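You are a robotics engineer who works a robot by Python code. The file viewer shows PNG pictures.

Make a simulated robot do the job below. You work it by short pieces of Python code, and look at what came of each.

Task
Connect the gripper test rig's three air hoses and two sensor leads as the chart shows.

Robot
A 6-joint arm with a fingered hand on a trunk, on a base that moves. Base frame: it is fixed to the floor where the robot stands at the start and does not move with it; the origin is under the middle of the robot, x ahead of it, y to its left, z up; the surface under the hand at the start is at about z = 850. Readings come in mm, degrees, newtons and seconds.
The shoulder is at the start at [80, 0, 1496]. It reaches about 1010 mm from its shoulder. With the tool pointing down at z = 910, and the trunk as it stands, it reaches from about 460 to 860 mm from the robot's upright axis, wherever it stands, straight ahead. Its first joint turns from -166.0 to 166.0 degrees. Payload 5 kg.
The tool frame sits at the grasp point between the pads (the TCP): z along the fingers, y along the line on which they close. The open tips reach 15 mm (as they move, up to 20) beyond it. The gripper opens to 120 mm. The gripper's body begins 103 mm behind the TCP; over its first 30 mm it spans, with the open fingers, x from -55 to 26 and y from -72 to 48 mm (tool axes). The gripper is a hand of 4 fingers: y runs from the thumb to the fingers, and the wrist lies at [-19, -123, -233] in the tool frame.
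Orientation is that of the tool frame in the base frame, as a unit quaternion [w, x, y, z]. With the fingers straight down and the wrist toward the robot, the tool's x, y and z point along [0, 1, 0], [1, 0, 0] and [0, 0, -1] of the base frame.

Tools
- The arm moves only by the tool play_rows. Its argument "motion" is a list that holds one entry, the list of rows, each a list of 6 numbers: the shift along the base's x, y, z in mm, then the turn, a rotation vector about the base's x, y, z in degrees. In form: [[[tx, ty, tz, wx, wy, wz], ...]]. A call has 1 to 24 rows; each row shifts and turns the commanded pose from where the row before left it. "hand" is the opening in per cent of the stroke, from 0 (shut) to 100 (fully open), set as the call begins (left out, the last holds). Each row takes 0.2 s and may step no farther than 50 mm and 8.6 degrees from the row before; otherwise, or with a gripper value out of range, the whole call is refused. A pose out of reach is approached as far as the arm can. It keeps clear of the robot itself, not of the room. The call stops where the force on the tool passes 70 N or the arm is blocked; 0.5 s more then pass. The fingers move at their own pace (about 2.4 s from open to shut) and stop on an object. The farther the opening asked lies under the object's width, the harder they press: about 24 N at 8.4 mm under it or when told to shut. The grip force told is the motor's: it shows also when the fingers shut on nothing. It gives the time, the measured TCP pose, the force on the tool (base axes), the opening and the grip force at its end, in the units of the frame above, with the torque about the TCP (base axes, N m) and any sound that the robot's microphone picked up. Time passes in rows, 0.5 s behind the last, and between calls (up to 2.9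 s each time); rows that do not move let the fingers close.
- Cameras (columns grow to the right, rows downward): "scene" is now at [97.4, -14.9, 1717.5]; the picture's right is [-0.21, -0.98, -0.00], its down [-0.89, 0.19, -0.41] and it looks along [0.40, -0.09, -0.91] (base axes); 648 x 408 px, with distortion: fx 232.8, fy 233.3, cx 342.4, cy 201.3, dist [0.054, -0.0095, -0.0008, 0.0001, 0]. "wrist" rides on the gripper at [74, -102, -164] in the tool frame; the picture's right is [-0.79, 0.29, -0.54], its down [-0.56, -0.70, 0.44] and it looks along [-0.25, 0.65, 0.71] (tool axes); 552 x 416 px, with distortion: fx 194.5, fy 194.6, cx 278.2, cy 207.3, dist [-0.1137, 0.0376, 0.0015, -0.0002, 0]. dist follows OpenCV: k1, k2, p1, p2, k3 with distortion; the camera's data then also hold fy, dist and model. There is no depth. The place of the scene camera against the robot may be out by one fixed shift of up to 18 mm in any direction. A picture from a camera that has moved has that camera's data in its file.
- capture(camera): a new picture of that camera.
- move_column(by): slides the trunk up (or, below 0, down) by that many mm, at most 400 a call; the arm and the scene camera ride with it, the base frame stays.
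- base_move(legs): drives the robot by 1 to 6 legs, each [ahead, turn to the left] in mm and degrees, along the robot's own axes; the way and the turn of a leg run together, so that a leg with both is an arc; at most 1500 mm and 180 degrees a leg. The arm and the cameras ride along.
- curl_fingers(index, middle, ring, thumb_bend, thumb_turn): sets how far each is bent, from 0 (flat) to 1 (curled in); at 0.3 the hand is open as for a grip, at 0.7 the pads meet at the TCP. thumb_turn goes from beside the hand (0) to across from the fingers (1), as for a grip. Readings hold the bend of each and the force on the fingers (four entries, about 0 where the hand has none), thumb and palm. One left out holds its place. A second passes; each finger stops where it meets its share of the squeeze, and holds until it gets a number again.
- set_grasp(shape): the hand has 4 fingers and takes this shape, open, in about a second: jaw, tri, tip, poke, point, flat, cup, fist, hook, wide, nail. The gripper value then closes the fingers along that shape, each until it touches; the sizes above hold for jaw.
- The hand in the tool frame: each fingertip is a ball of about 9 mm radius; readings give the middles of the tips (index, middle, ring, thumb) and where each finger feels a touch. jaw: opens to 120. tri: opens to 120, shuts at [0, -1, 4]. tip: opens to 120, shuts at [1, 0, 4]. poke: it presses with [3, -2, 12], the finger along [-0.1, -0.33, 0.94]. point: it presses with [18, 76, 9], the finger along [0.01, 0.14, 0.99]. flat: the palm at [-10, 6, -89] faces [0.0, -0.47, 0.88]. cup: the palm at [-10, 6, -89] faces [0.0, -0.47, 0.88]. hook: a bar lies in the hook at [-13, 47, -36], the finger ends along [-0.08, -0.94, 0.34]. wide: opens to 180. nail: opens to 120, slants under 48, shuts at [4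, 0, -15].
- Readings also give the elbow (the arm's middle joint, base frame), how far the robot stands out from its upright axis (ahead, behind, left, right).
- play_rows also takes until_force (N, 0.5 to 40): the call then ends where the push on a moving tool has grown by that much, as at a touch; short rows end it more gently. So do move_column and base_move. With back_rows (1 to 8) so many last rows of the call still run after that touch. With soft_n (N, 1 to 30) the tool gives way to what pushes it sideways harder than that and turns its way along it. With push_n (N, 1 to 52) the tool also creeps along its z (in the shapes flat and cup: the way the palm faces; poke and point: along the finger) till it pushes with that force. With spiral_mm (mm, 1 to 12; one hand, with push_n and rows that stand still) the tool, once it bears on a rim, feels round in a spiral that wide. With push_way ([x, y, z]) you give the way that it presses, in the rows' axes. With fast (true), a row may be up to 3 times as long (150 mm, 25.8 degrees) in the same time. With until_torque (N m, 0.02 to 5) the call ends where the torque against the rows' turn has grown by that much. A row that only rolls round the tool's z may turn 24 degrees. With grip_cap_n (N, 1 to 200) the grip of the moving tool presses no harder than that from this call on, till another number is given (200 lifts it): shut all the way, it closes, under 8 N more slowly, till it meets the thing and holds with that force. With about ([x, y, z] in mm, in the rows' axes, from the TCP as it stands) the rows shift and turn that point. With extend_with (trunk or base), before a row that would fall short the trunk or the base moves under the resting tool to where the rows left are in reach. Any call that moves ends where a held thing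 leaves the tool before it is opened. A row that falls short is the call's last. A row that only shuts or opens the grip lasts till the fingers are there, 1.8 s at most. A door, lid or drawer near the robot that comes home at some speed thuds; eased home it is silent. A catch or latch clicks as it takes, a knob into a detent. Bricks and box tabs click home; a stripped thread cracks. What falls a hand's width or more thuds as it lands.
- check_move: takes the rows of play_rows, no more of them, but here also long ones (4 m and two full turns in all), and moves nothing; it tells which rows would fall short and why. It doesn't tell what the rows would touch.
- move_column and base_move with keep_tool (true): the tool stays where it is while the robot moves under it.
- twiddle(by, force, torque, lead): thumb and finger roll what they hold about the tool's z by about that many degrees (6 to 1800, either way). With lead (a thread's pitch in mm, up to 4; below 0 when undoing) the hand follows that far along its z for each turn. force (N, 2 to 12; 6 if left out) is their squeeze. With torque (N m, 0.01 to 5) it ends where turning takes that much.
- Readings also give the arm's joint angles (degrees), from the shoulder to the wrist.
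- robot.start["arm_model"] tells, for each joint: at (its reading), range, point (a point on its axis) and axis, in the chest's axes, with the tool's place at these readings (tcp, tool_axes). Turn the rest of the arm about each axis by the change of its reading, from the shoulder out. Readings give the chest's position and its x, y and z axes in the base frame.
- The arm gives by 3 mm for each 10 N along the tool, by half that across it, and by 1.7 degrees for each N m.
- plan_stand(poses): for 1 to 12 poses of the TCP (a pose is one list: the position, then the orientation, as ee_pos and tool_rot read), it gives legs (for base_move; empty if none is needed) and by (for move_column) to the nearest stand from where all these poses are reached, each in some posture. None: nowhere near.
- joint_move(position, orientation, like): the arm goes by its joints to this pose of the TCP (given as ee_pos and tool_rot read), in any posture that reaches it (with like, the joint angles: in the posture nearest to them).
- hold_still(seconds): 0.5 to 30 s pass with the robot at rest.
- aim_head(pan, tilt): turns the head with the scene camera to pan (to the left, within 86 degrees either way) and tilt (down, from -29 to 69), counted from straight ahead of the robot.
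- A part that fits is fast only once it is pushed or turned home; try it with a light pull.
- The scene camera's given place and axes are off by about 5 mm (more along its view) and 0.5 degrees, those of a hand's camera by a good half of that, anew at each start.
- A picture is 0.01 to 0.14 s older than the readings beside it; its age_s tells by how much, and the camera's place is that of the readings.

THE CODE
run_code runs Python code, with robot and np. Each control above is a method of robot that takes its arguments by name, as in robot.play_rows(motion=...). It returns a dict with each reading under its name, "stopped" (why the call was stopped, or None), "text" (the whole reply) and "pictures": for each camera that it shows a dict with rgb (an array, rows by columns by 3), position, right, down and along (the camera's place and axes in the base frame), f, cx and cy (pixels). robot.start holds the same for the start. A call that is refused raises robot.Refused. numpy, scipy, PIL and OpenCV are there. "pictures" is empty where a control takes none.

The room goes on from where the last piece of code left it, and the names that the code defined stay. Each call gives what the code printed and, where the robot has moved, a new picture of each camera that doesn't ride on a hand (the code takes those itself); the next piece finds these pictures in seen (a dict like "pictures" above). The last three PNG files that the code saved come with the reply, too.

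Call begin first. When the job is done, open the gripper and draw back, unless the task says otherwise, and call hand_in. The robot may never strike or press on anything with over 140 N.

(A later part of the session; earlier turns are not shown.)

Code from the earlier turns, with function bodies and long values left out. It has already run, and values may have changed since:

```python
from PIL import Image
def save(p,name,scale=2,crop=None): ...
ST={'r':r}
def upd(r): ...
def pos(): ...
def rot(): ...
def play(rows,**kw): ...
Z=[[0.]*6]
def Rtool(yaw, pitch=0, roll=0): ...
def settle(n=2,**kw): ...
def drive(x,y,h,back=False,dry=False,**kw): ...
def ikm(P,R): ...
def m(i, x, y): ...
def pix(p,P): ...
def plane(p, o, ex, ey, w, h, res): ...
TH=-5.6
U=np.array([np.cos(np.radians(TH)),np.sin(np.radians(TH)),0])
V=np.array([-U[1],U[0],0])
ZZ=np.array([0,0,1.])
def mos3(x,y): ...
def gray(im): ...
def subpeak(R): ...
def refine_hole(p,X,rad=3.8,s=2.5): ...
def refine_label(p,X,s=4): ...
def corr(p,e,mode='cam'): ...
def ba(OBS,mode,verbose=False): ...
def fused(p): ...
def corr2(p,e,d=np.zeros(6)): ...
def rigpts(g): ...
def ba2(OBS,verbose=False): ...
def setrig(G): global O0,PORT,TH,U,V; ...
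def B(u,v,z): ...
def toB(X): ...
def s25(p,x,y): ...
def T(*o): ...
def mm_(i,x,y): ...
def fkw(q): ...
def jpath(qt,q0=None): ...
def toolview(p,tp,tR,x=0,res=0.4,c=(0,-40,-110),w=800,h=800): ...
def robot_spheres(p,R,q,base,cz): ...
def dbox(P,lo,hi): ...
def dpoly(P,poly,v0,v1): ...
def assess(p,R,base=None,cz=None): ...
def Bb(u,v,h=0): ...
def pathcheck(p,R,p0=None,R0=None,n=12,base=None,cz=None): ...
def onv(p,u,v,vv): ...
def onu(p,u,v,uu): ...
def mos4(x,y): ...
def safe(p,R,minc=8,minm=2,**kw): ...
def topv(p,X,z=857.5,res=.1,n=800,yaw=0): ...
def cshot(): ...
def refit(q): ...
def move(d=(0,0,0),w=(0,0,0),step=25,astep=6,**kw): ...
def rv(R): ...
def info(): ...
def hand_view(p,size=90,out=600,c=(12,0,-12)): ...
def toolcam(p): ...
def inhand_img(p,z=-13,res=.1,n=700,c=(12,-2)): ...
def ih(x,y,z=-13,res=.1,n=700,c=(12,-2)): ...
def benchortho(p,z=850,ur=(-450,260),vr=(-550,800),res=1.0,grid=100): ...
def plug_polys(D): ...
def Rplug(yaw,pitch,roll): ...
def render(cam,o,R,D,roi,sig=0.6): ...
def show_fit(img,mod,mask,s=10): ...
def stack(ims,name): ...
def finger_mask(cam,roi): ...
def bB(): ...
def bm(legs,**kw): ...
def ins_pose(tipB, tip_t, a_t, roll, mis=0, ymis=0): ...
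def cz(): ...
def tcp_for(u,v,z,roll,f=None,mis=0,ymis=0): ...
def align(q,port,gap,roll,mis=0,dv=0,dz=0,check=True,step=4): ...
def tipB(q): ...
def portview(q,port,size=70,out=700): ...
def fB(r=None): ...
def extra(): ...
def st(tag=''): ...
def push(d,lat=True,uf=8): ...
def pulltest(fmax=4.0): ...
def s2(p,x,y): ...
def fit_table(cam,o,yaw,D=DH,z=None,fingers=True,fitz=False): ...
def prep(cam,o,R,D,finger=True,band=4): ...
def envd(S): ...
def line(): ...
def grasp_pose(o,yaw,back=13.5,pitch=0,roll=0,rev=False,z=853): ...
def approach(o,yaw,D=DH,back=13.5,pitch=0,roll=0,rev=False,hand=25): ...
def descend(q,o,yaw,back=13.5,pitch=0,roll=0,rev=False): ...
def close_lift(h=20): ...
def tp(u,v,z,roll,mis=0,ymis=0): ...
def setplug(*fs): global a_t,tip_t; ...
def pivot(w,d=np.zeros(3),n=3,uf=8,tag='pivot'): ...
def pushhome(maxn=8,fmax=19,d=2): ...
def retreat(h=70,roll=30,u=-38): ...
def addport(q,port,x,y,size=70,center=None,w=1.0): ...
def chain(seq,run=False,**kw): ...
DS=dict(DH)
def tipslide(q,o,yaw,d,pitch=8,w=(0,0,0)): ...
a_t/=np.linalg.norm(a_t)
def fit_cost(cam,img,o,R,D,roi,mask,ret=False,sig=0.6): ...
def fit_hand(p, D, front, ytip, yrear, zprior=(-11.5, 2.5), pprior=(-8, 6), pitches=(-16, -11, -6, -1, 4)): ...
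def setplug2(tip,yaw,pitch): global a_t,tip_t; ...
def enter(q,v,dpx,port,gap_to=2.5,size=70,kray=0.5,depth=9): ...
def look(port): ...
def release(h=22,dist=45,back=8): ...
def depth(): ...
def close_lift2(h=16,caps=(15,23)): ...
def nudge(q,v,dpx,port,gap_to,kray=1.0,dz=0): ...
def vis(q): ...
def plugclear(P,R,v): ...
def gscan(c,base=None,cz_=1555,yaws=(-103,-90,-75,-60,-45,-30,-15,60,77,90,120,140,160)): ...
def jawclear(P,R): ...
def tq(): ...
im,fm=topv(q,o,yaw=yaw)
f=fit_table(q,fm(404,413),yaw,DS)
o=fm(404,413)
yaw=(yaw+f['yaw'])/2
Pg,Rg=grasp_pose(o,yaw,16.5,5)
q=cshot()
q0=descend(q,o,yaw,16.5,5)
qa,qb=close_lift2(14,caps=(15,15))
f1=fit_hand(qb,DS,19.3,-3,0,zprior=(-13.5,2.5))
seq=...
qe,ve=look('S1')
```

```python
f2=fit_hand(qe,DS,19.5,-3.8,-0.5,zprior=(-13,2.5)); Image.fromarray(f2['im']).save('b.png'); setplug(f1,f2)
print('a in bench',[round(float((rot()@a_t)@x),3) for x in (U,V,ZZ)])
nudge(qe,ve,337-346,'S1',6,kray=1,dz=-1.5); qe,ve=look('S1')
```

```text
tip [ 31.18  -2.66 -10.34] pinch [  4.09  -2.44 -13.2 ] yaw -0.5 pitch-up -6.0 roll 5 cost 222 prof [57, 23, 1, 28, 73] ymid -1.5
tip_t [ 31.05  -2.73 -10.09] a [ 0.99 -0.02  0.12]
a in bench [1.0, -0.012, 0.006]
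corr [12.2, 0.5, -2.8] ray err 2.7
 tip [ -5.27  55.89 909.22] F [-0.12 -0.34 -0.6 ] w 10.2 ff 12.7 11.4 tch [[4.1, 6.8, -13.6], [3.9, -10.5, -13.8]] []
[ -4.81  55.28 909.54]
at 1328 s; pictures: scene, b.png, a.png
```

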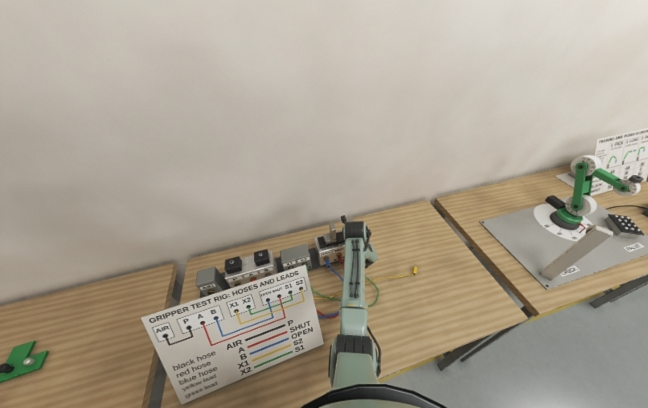

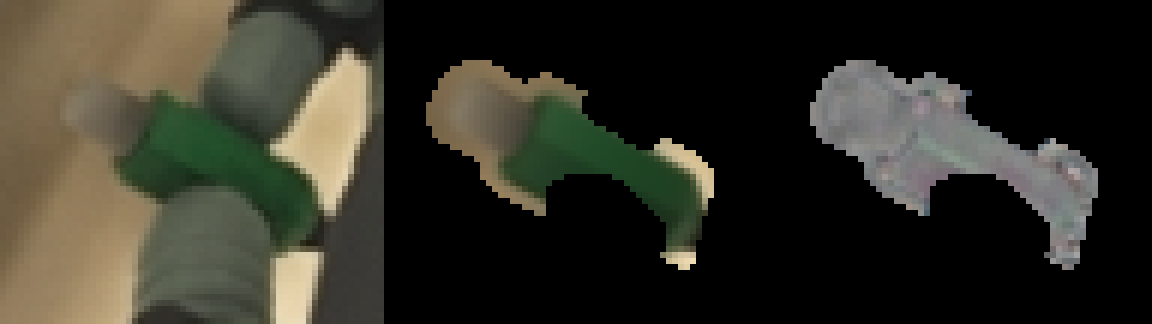

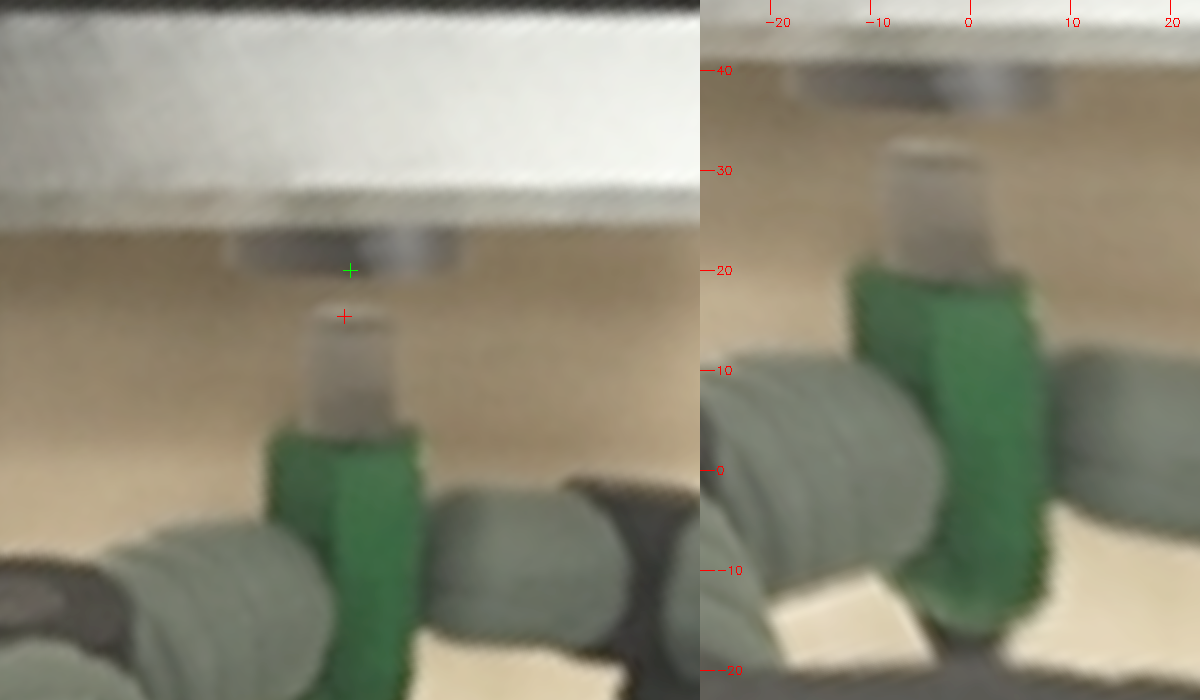

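```python
move(U*11+V*0.3,step=0.6,until_force=1.8); st(); settle(2); st('rest'); line(); qe,ve=look('S1')
```

```text
tip [  3.52  54.26 908.43] F [0.28 1.04 0.  ] w 10.2 ff 12.7 12.1 tch [[4.9, 7.1, -13.6], [4.5, -9.5, -14.4]] ["stopped in row 16: the force on the tool changed by as much as was asked; the commanded pose now lies on the row's line, as far along as the tool got"]
rest tip [  3.57  54.36 908.33] F [-0.37 -0.28 -0.18] w 10.2 ff 12.9 12.1 tch [[4.8, 6.9, -14.0], [3.9, -10.3, -15.3]] []
   z 894.8 F [-0.37 -0.28 -0.18] w 10.2 gf 15.1 ff 12.9 12.1 tips [4.4, 12.8, -15.0] [4.0, -15.5, -16.7] tch [[4.8, 6.9, -14.0], [3.9, -10.3, -15.3]] []
[  3.5   54.03 908.46]
at 1332 s; pictures: scene, a.png
```

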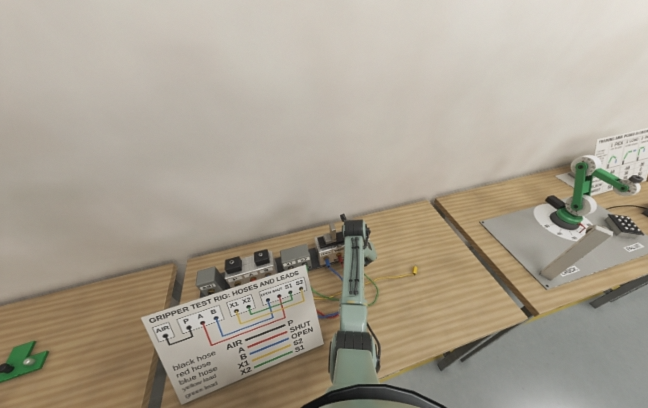

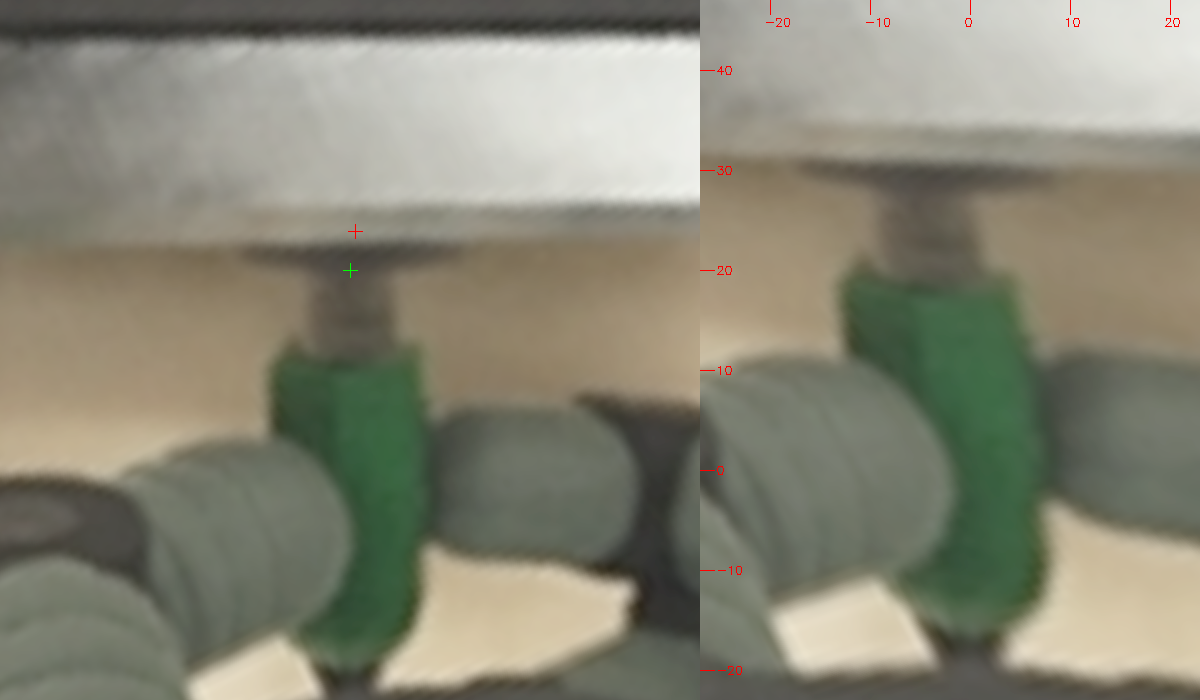

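```python
def home(port,n=9,cap=19):
    firm=False
    for i in range(n):
        push(2); tq(); r=ST['r']
        if 'heard' in r['text']: return True
        if not firm and (fB()[0]<-6 or depth()>7): play(Z*3,hand=0,grip_cap_n=cap); firm=True; st('grip')
        if 'heard' in ST['r']['text']: return True
        if fB()[0]<-17.5 or r['fingertips'][0][0]-r['fingertips'][3][0]>8 or r['grip_width']<3: return False
    return False
move(V*0.5+U*1,step=0.6,until_force=4)
print(home('S1')); qe,ve=look('S1')
```

```text
push 2.0 tip [  2.29  56.3  908.97] F [-3.38 -1.03 -0.48] w 10.1 ff 13.6 12.0 tch [[5.8, 7.2, -13.7], [3.5, -10.2, -15.6]] []
      torque about pin [-0.014, 0.016, -0.005] tips [4.4, 12.8, -15.0] [3.4, -15.3, -17.5]
push 2.0 tip [  5.68  53.98 909.47] F [-4.52 -1.07 -0.35] w 10.2 ff 13.2 12.1 tch [[4.3, 7.3, -14.8], [3.6, -10.4, -15.2]] []
      torque about pin [0.002, -0.015, -0.009] tips [4.4, 12.8, -15.0] [3.5, -17.4, -17.1]
push 2.0 tip [  5.41  54.26 908.1 ] F [-5.95 -1.99 -0.63] w 10.2 ff 13.6 11.6 tch [[4.2, 6.7, -14.3], [3.0, -9.4, -15.1]] []
      torque about pin [0.017, 0.012, 0.007] tips [4.4, 12.8, -15.0] [3.5, -17.4, -17.1]
push 2.0 tip [  7.85  53.53 909.77] F [-9.13 -0.44  0.66] w 10.1 ff 11.5 13.0 tch [[4.2, 7.3, -13.7], [2.9, -9.5, -13.9]] []
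      torque about pin [0.019, 0.03, 0.015] tips [4.4, 12.8, -15.0] [1.7, -17.7, -17.0]
grip tip [  8.74  55.44 908.57] F [-8.76  0.09  1.71] w 9.3 ff 16.9 17.4 tch [[3.1, 6.1, -12.7], [2.8, -10.1, -14.5]] []
push 2.0 tip [  9.25  55.24 908.65] F [-11.57  -0.43   1.59] w 9.2 ff 16.5 17.4 tch [[4.0, 5.5, -13.1], [2.3, -9.6, -14.0]] []
      torque about pin [-0.011, 0.029, 0.035] tips [4.9, 12.0, -14.6] [1.7, -17.7, -17.0]
push 2.0 tip [  9.68  53.28 910.35] F [-13.03  -0.05   2.7 ] w 8.7 ff 14.6 16.4 tch [[4.4, 6.0, -12.6], [1.9, -10.3, -13.2]] []
      torque about pin [0.001, 0.053, -0.007] tips [4.9, 12.0, -14.6] [2.1, -16.2, -17.1]
push 2.0 tip [ 11.    53.64 910.91] F [-12.15   0.39   1.78] w 8.1 ff 15.4 16.8 tch [[2.0, 6.0, -10.2], [2.9, -9.6, -12.5]] []
      torque about pin [-0.028, 0.027, -0.002] tips [4.9, 12.0, -14.6] [2.1, -16.2, -17.1]
push 2.0 tip [ 13.74  53.7  912.72] F [-14.16  -0.72   2.29] w 7.8 ff 17.5 18.3 tch [[2.6, 6.2, -9.4], [4.0, -9.6, -10.4]] []
      torque about pin [0.0, 0.061, 0.081] tips [5.4, 11.5, -13.9] [4.7, -15.3, -16.0]
push 2.0 tip [ 17.08  53.03 912.07] F [-11.81   1.82   1.71] w 7.6 ff 15.1 19.1 tch [[3.1, 5.4, -10.0], [4.8, -10.3, -10.6]] ['heard: snap']
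      torque about pin [0.035, 0.077, 0.017] tips [5.4, 11.5, -13.9] [4.7, -15.3, -16.0]
True
[ 17.59  53.19 912.38]
at 1348 s; pictures: scene, a.png
```

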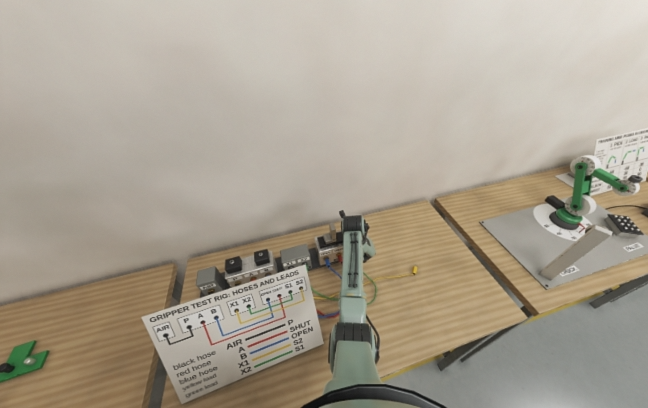

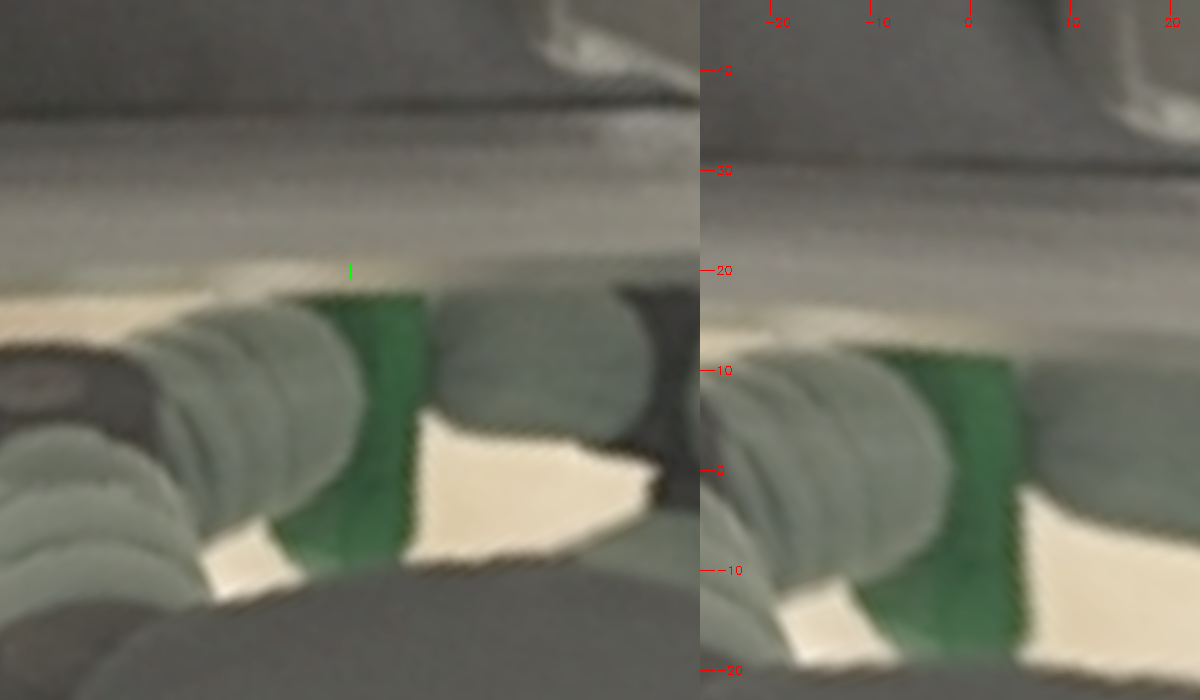

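```python
release(22,50,14); settle()
print(safe(B(-110,-50,985),Rtool(TH-10,6,12),step=15,astep=4,until_force=4))
o=B(-117,-191,857.5); yaw=TH-41
Pg,Rg=grasp_pose(o,yaw,16.5,5)
for c_ in (1440,1460,1480,1500):
    print(c_,[ (lambda a:None if a is None else (int(a[1]),int(a[0][3]),a[2]['rig'][0]))(assess(Pg+[0,0,h],Rg,None,c_)) for h in (-7,0,22,45)])
```

```text
push -2.0 tip [ 15.35  53.1  913.37] F [-8.74  0.2   1.42] w 7.2 ff 16.4 18.9 tch [[5.2, 5.6, -10.1], [6.8, -10.3, -10.4]] []
push -2.0 tip [ 15.17  53.03 913.48] F [-4.55 -1.32  1.76] w 7.0 ff 16.6 18.3 tch [[5.7, 5.9, -9.8], [6.8, -10.4, -9.7]] []
push -2.0 tip [ 14.83  54.63 912.75] F [ 2.1  -0.27  1.63] w 7.1 ff 19.5 19.6 tch [[2.3, 6.0, -9.2], [3.6, -10.2, -9.9]] []
push -1.2 tip [ 14.29  54.81 912.63] F [ 3.59 -1.24  1.04] w 7.2 ff 19.6 19.1 tch [[2.0, 5.3, -8.5], [4.1, -10.0, -10.5]] []
push 1.5 tip [ 14.61  54.59 913.22] F [-1.78  0.65 -1.13] w 6.6 ff 18.2 18.5 tch [[2.1, 5.4, -9.2], [4.6, -9.9, -9.8]] []
open tip [ 16.38  52.91 915.07] F [-0.   -0.24 -0.1 ] w 26.4 ff 0.0 0.1 tch [] []
(18, 2, [0, 23, 0, 84, -10, -97, 70], {'rig': (9.0, 1), 'table': (51.0, 7)})
away tip [  1.23  31.87 959.38] F [-0.82  0.11  0.3 ] w 26.4 ff 0.0 0.0 tch [] []
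(15, 1, [6, 17, 0, 98, -22, -100, 65], {'rig': (25.0, 7)})
1440 [(24, 60, 87.0), (23, 61, 90.0), (20, 65, 96.0), (17, 69, 107.0)]
1460 [(27, 56, 87.0), (26, 57, 90.0), (22, 62, 96.0), (19, 66, 107.0)]
1480 [(30, 51, 87.0), (29, 52, 90.0), (25, 58, 96.0), (22, 62, 107.0)]
1500 [(33, 45, 87.0), (32, 47, 90.0), (28, 53, 96.0), (25, 58, 107.0)]
at 1367 s; pictures: scene
```

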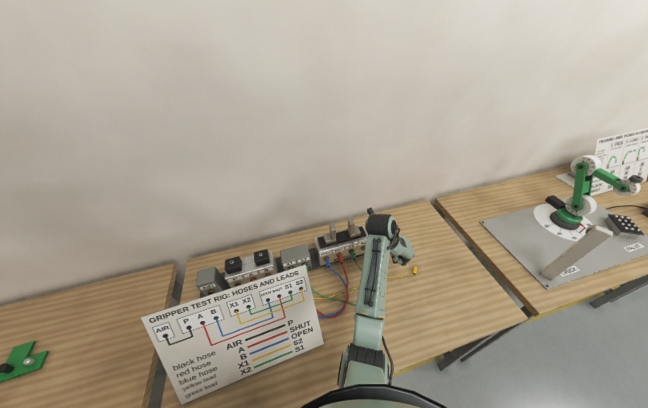

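```python
print(safe(Pg+[0,0,42]-Rg[:,0]*14,Rg,step=15,hand=24)); settle(); q=cshot(); save(q,'a.png',2)
im,fm=topv(q,o,yaw=yaw); Image.fromarray(im).save('b.png')
```

```text
(14, 4, [11, 28, 0, 61, -37, -90, 99], {'table': (51.0, 6)})
at 1370 s; pictures: scene, a.png, b.png
```

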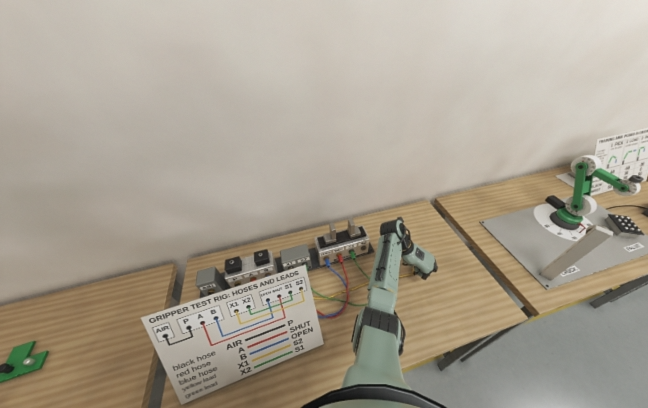

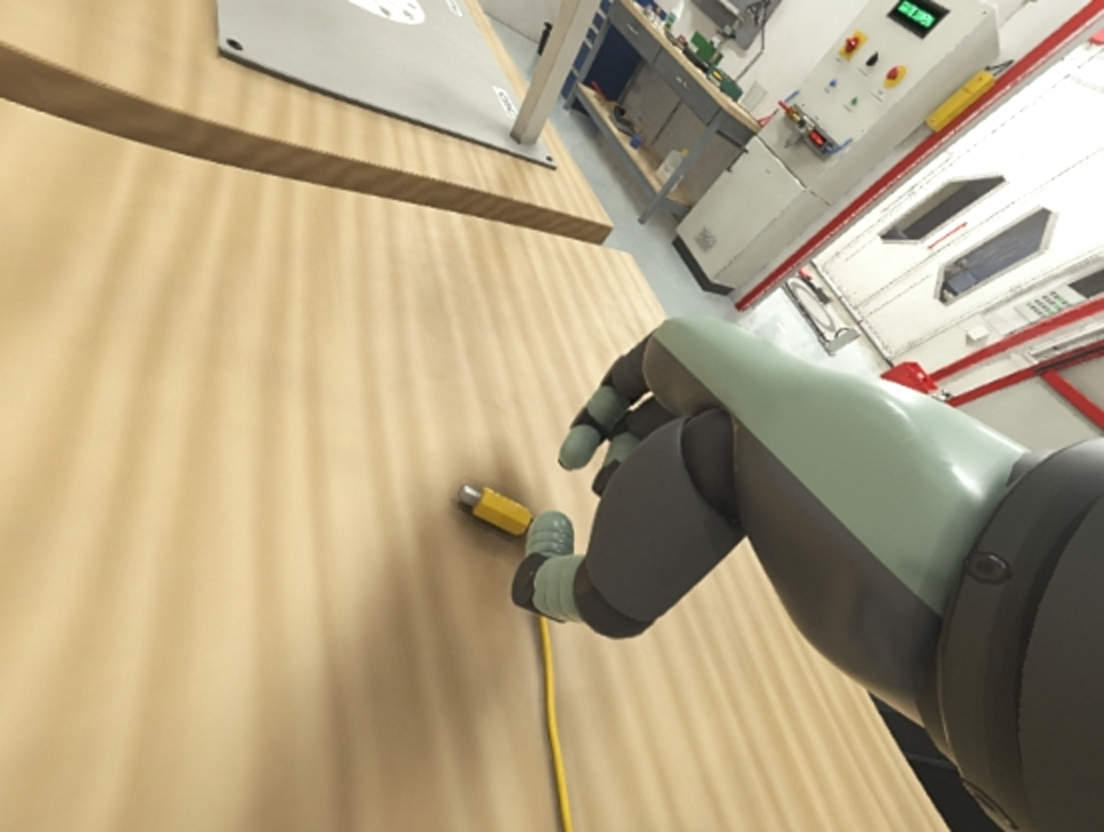

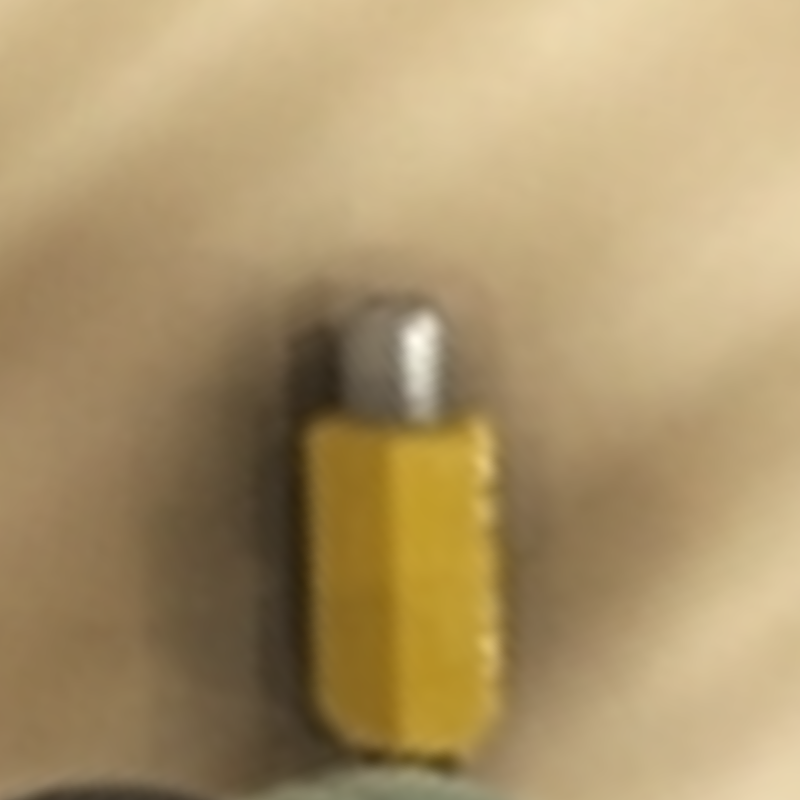

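```python
f=fit_table(q,fm(397,420),yaw+1.5,DS); print(toB(f['o']),f['yaw']-TH,f['cost'],toB(fm(397,420)))
o=(fm(397,420)+f['o'])/2; yaw=(yaw+2+f['yaw'])/2
Pg,Rg=grasp_pose(o,yaw,17,5)
print(safe(Pg+[0,0,16]-Rg[:,0]*4,Rg,step=8,minm=1)); settle(); q=cshot()
q0=descend(q,o,yaw,17,5)
qa,qb=close_lift2(14,caps=(15,15))
Image.fromarray(np.hstack([inhand_img(q0),inhand_img(qb)])).save('a.png')
```

```text
[-118.09 -189.2   857.5 ] -38.31380099695921 477.8696470771938 [-118.38 -189.47  857.5 ]
(24, 0, [11, 30, 0, 55, -37, -84, 100], {'table': (26.0, 6)})
   z 853.4 F [-0.68 -1.09  0.2 ] w 28.1 gf 0.2 ff 0.0 0.0 tips [4.1, 23.8, -14.7] [2.3, -24.0, -17.5] tch [] []
   z 843.5 F [-0.13 -0.62  0.6 ] w 28.0 gf 0.1 ff 1.0 0.1 tips [3.5, 22.7, -15.0] [2.3, -24.0, -17.5] tch [[8.5, 18.0, -5.2]] ['stopped in row 11: the force on the tool']
   z 843.0 F [-0.71 -0.6   2.9 ] w 13.0 gf 6.9 ff 8.2 4.7 tips [5.4, 13.9, -14.6] [2.0, -17.2, -17.1] tch [[5.5, 9.9, -11.9], [2.6, -10.1, -14.3]] []
   z 843.0 F [-0.12 -0.33  3.16] w 11.7 gf 14.8 ff 13.2 12.8 tips [5.4, 13.9, -14.6] [2.5, -16.9, -17.3] tch [[5.0, 8.3, -14.7], [2.8, -9.7, -13.5]] []
   z 856.6 F [-1.44  0.23 -0.1 ] w 10.8 gf 15.5 ff 12.4 11.0 tips [5.1, 13.2, -15.5] [2.2, -16.3, -17.1] tch [[5.4, 6.9, -15.5], [3.0, -9.7, -14.2]] []
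   z 856.4 F [-0.02 -0.18 -0.09] w 10.7 gf 14.9 ff 12.1 10.8 tips [5.1, 13.2, -15.5] [2.3, -17.0, -16.9] tch [[4.3, 7.4, -13.6], [3.2, -9.8, -13.8]] []
at 1382 s; pictures: scene, a.png
```

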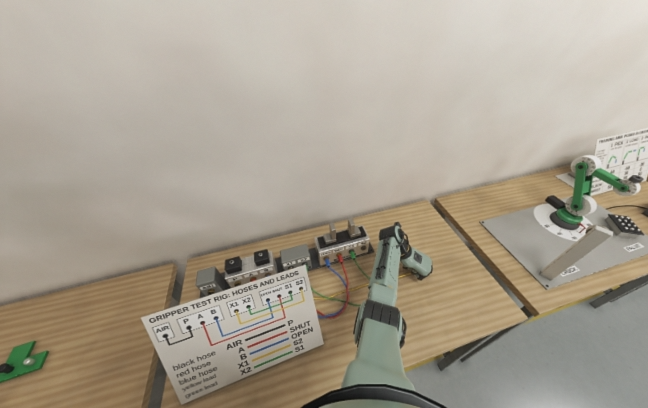

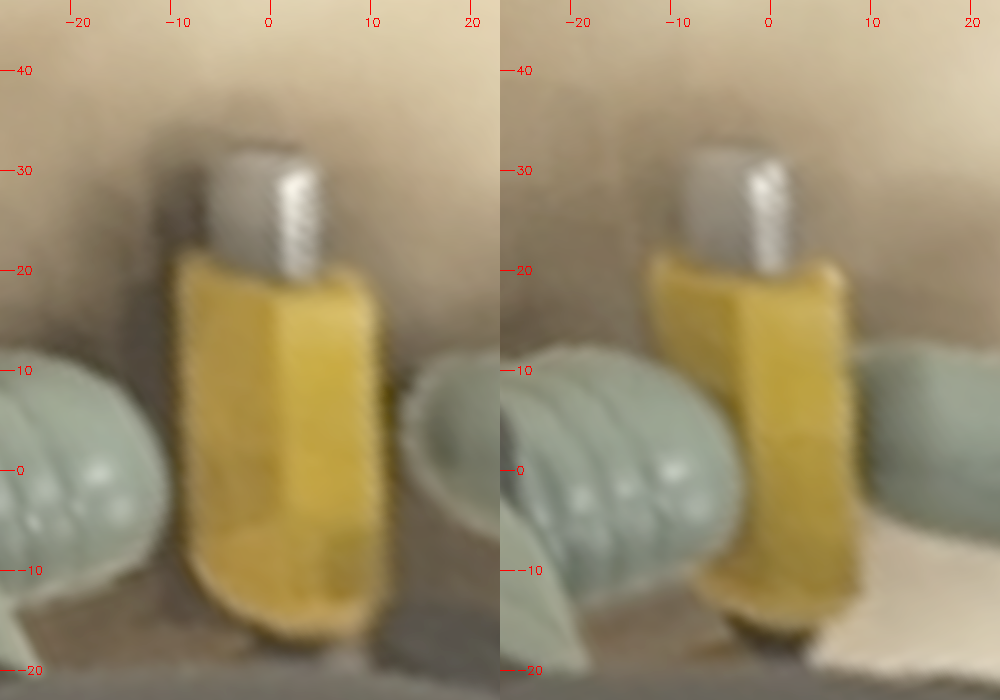

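```python
f1=fit_hand(qb,DS,19.8,-3,0.3,zprior=(-13.5,2.5)); setplug(f1); Image.fromarray(f1['im']).save('b.png')
seq=[(B(-125,-160,900),Rtool(TH-28,5,8)),(B(-95,-70,925),Rtool(TH-10,6,24)),tp(-20,0,912,33,0),tp(15,0,911,33,0)]
chain(seq); print(jawclear(*seq[-1]))
for P_,R_ in seq[:3]: safe(P_,R_,step=10,astep=3,until_force=4,minm=1); 
settle(); line(); qe,ve=look('S2'); save(qe,'c.png',2)
```

```text
tip [ 32.17  -2.8  -11.28] pinch [  4.55  -1.94 -14.21] yaw -1.8 pitch-up -6.1 roll -7 cost 512 prof [109, 28, 1, 35, 37] ymid -1.9
tip_t [ 32.17  -2.8  -11.28] a [ 0.99 -0.03  0.11]
(29, 2, [13, 25, 0, 70, -28, -86, 82], {'table': (14.0, 6)})
(22, 1, [13, 22, 0, 82, -9, -93, 63], {'table': (55.0, 6)})
(22, 0, [8, 25, 0, 73, -2, -92, 64], {'rig': (30.0, 23), 'table': (42.0, 7)})
(22, 0, [6, 30, 0, 64, -2, -89, 66], {'rig': (11.0, 2), 'table': (41.0, 7)})
[(23, 25, [44.0, -3.0, 1096.0]), (2, 31, [-15.0, 21.0, 958.0]), (1, 31, [-14.0, 28.0, 941.0])]
   z 895.1 F [-0.17  0.13 -0.31] w 10.3 gf 15.3 ff 12.2 10.9 tips [5.1, 13.2, -15.5] [2.2, -17.2, -17.1] tch [[5.0, 6.6, -14.4], [3.4, -10.5, -13.8]] []
[-18.85  -2.01 909.54]
at 1394 s; pictures: scene, b.png, a.png, c.png
```

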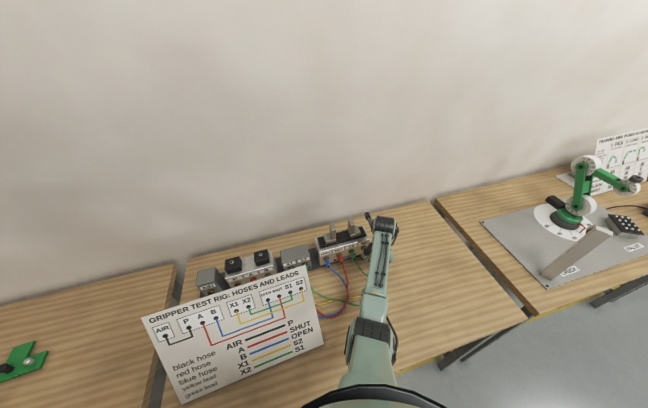

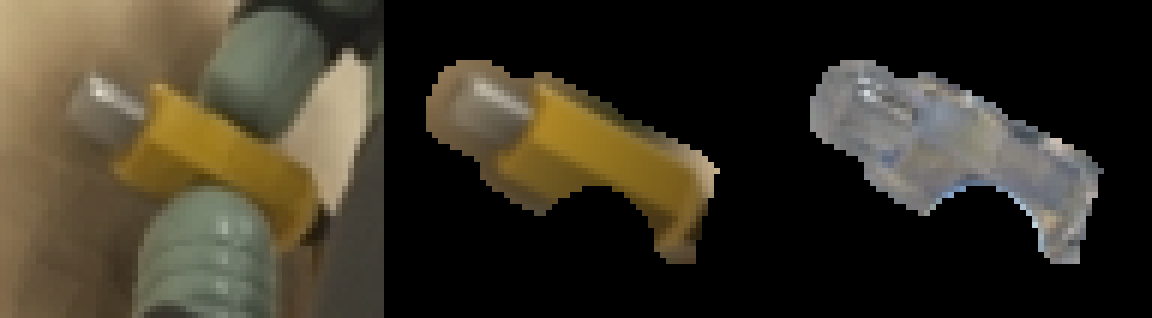

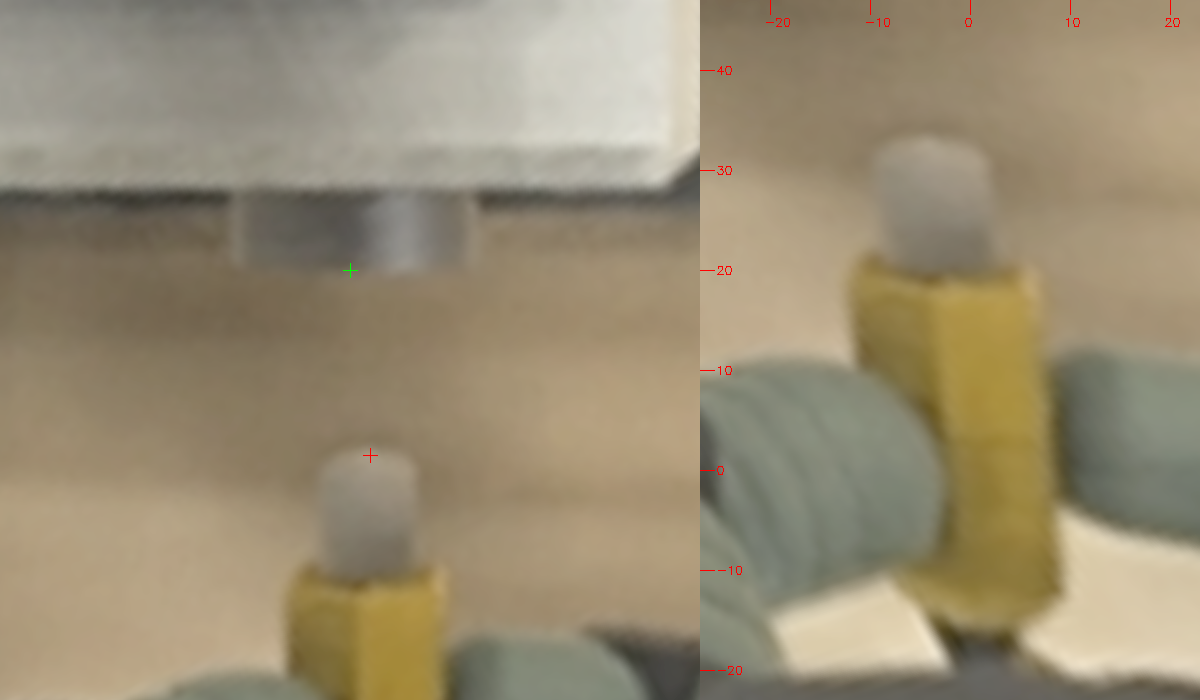

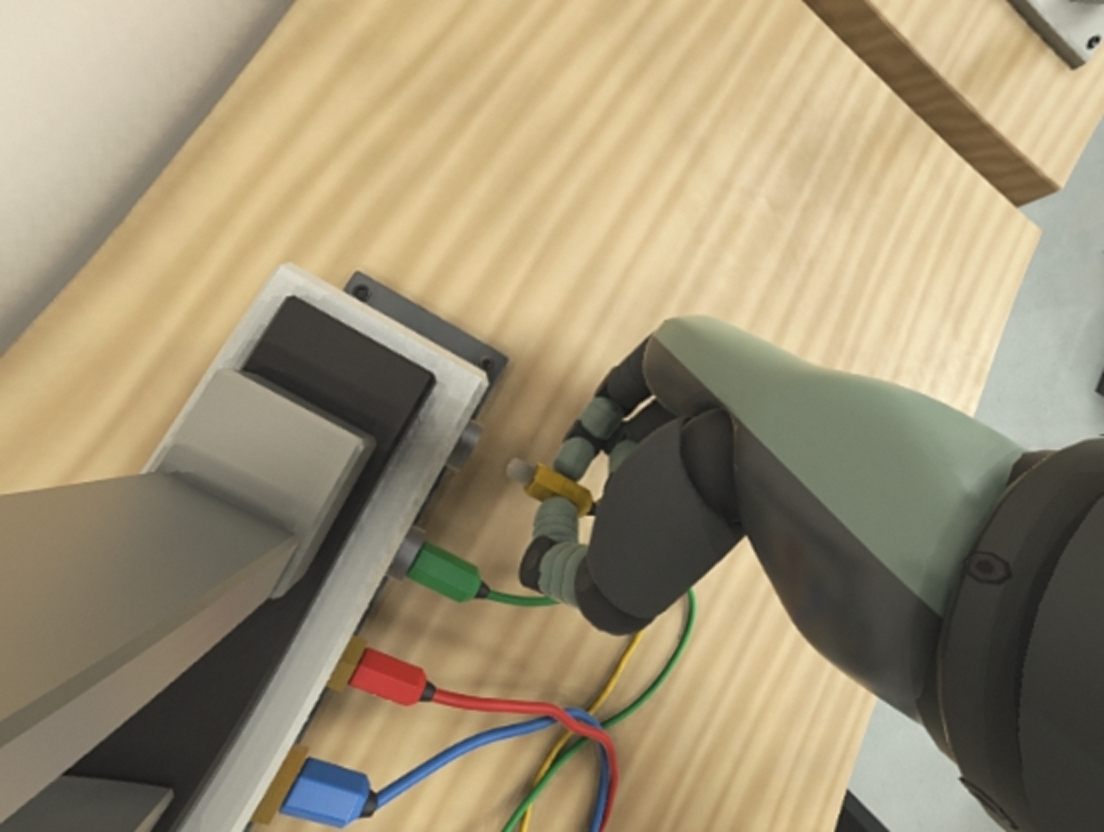

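```python
f2=fit_hand(qe,DS,19.8,-3.8,-0.2,zprior=(-13.5,2.5)); Image.fromarray(f2['im']).save('b.png'); setplug(f1,f2)
print('a in bench',[round(float((rot()@a_t)@x),3) for x in (U,V,ZZ)])
nudge(qe,ve,354-368,'S2',6,kray=1,dz=-1.8); qe,ve=look('S2')
```

```text
tip [ 31.59  -2.74 -11.16] pinch [  4.55  -2.14 -14.2 ] yaw -1.3 pitch-up -6.4 roll -7 cost 572 prof [85, 26, 3, 59, 149] ymid -2.0
tip_t [ 31.88  -2.77 -11.22] a [ 0.99 -0.03  0.11]
a in bench [1.0, -0.008, -0.004]
corr [13.1, 1.4, -0.1] ray err 0.1
 tip [ -5.83   3.13 908.69] F [ 0.19 -0.14 -0.07] w 10.3 ff 12.2 10.9 tch [[4.4, 6.8, -14.1], [3.1, -9.2, -14.1]] []
[ -5.49   1.62 909.22]
at 1396 s; pictures: scene, b.png, a.png
```

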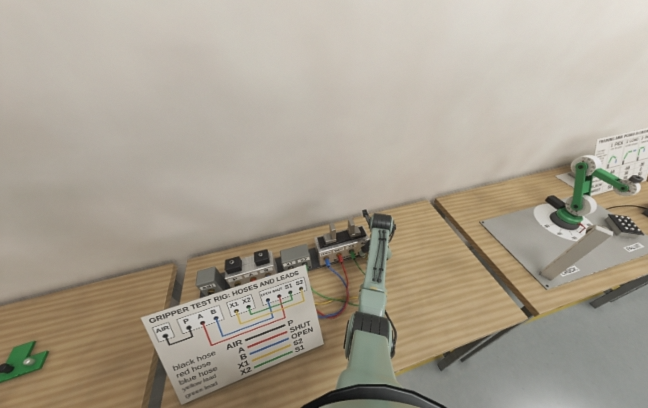

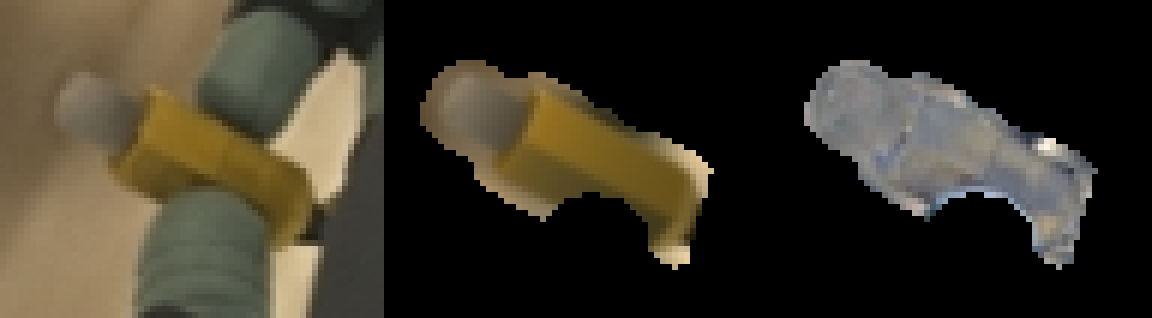

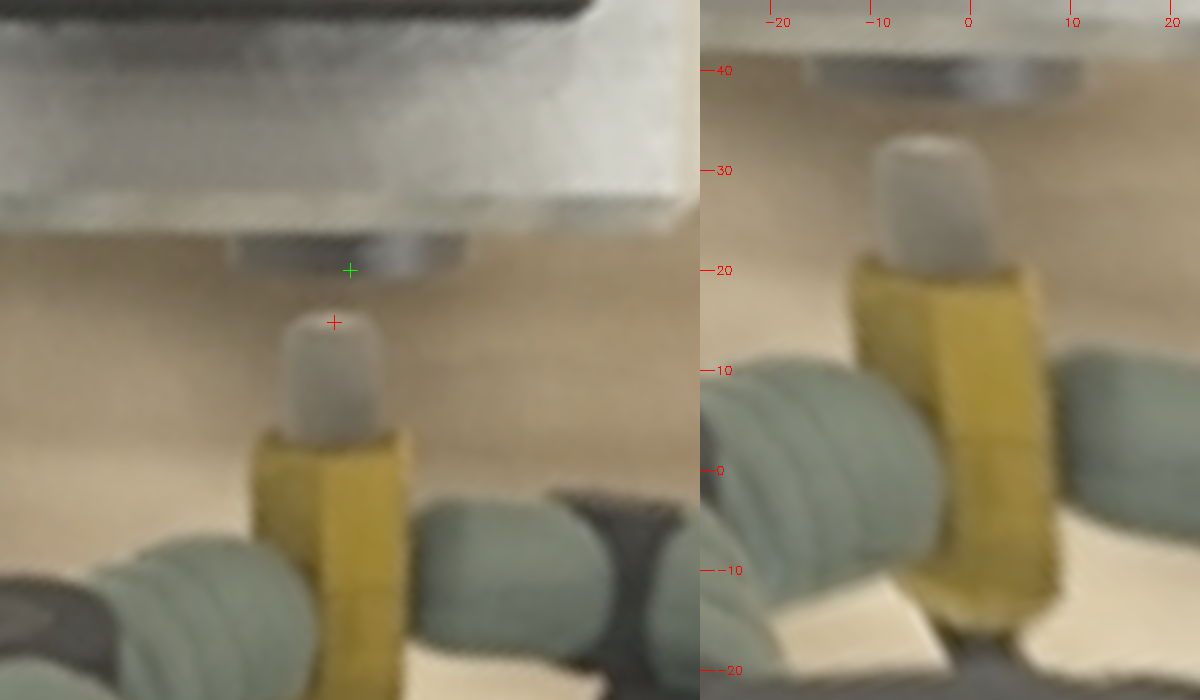

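```python
move(-V*1.3+U*1.5,step=0.7); settle(2); st(); q=cshot(); print(tipB(q))
move(U*9,step=0.6,until_force=1.8); st(); settle(2); st('rest'); line(); qe,ve=look('S2')
```

```text
tip [ -5.09   0.13 909.47] F [ 0.14 -0.04 -0.15] w 10.3 ff 12.2 10.9 tch [[5.3, 6.9, -13.6], [3.0, -9.1, -13.9]] []
[ -4.2   -0.34 909.54]
 tip [  3.25  -0.02 910.22] F [-0.36 -0.34  0.3 ] w 10.3 ff 12.3 11.3 tch [[3.9, 6.8, -13.8], [3.4, -10.1, -14.2]] ["stopped in row 15: the force on the tool changed by as much as was asked; the commanded pose now lies on the row's line, as far along as the tool got"]
rest tip [  3.18  -0.02 910.17] F [-0.77  0.39  0.39] w 10.3 ff 12.2 11.2 tch [[4.6, 7.0, -14.4], [2.6, -9.8, -13.9]] []
   z 897.0 F [-0.77  0.39  0.39] w 10.3 gf 15.2 ff 12.2 11.2 tips [5.1, 13.2, -15.5] [2.2, -17.2, -17.1] tch [[4.6, 7.0, -14.4], [2.6, -9.8, -13.9]] []
[  3.24  -1.29 910.04]
at 1402 s; pictures: scene, a.png
```

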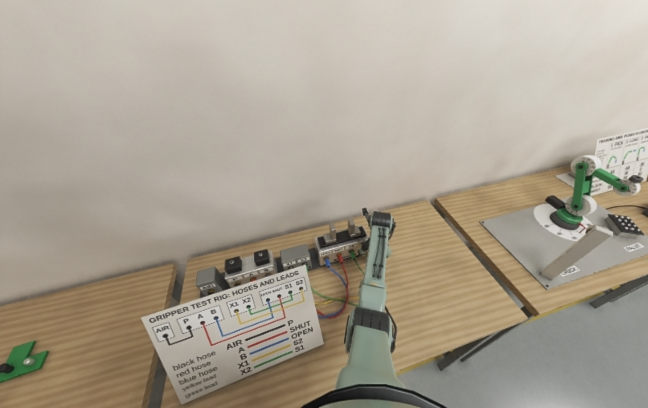

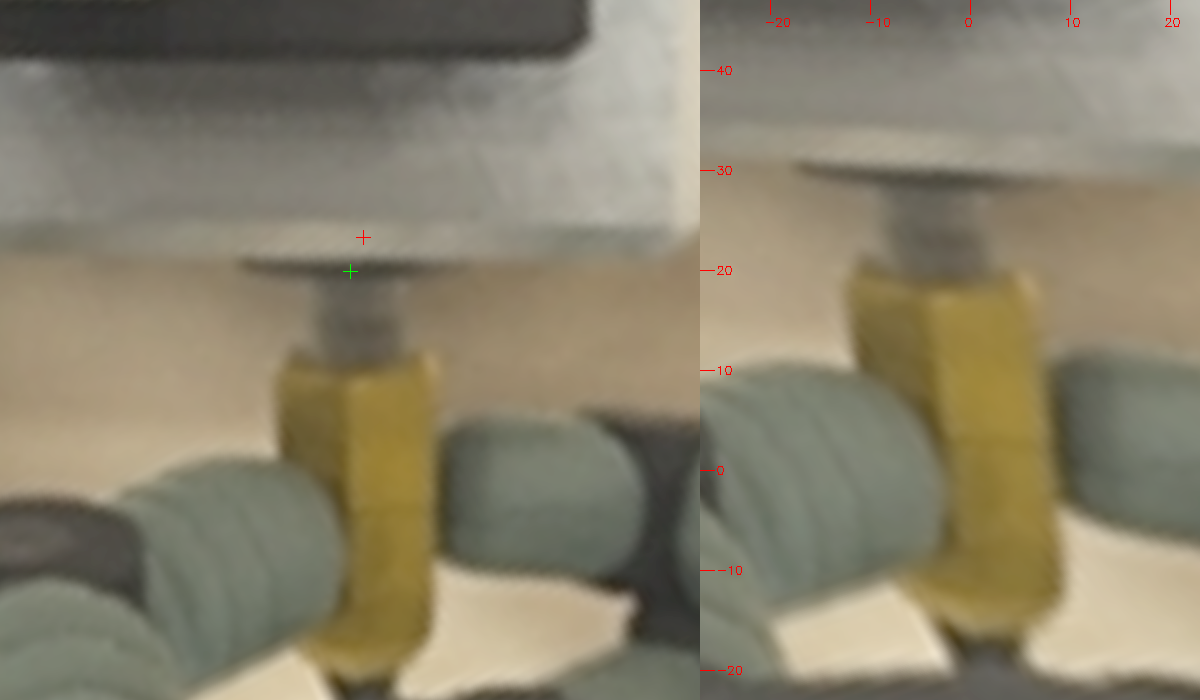

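```python
move(V*0.4+U*1,step=0.6,until_force=4)
print(home('S2',10)); qe,ve=look('S2')
```

```text
push 2.0 tip [  3.64  -0.06 909.69] F [-4.08 -0.69 -0.21] w 10.3 ff 12.7 11.1 tch [[4.0, 8.0, -14.1], [3.2, -10.5, -13.9]] []
      torque about pin [0.044, 0.015, 0.003] tips [4.6, 14.2, -14.7] [1.9, -17.2, -17.5]
push 2.0 tip [  6.72   0.2  909.2 ] F [-4.36  0.25  0.16] w 10.5 ff 12.4 12.0 tch [[4.3, 7.6, -14.3], [3.4, -9.0, -14.1]] []
      torque about pin [-0.017, -0.011, -0.016] tips [4.6, 14.2, -14.7] [2.6, -15.7, -18.3]
push 2.0 tip [  7.45  -0.05 910.48] F [-6.87 -0.04  0.44] w 10.7 ff 12.2 11.2 tch [[3.6, 7.5, -13.6], [3.1, -9.2, -14.2]] []
      torque about pin [0.025, -0.007, -0.023] tips [4.6, 14.2, -14.7] [2.6, -15.7, -18.3]
grip tip [  7.44   0.05 910.48] F [-7.14 -0.46  0.03] w 10.4 ff 15.5 14.9 tch [[4.1, 8.4, -13.5], [3.0, -8.7, -15.2]] []
push 2.0 tip [  8.93  -0.68 909.48] F [-9.77 -0.24  2.62] w 9.8 ff 15.2 16.9 tch [[4.2, 7.5, -14.6], [3.7, -8.4, -14.2]] []
      torque about pin [-0.039, 0.041, 0.001] tips [4.6, 14.2, -14.7] [1.9, -14.4, -16.6]
push 2.0 tip [  9.01  -0.69 910.15] F [-12.43  -1.39   1.12] w 9.7 ff 15.7 15.6 tch [[4.5, 8.5, -13.5], [2.5, -8.8, -14.6]] []
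      torque about pin [-0.011, 0.019, 0.006] tips [4.6, 14.2, -14.7] [1.9, -14.4, -16.6]
push 2.0 tip [ 10.03   0.04 911.15] F [-13.57  -1.82   0.86] w 9.3 ff 15.4 14.7 tch [[5.5, 8.0, -12.3], [4.5, -9.3, -14.3]] []
      torque about pin [-0.041, 0.045, 0.053] tips [6.0, 12.7, -15.3] [3.5, -15.4, -16.5]
push 2.0 tip [ 11.79  -1.51 910.94] F [-13.26  -1.56   2.81] w 8.8 ff 16.9 17.2 tch [[3.7, 5.6, -10.5], [4.3, -8.5, -12.2]] []
      torque about pin [-0.022, 0.065, 0.063] tips [6.0, 12.2, -15.4] [2.6, -15.8, -17.5]
push 2.0 tip [ 15.23  -1.77 913.82] F [-9.92 -0.59  2.1 ] w 8.3 ff 16.9 18.3 tch [[4.4, 6.0, -10.8], [2.8, -8.9, -10.5]] ['heard: snap']
      torque about pin [-0.016, 0.025, 0.06] tips [6.0, 12.2, -15.4] [4.5, -16.0, -15.9]
True
[ 15.53  -1.71 912.97]
at 1416 s; pictures: scene, a.png
```

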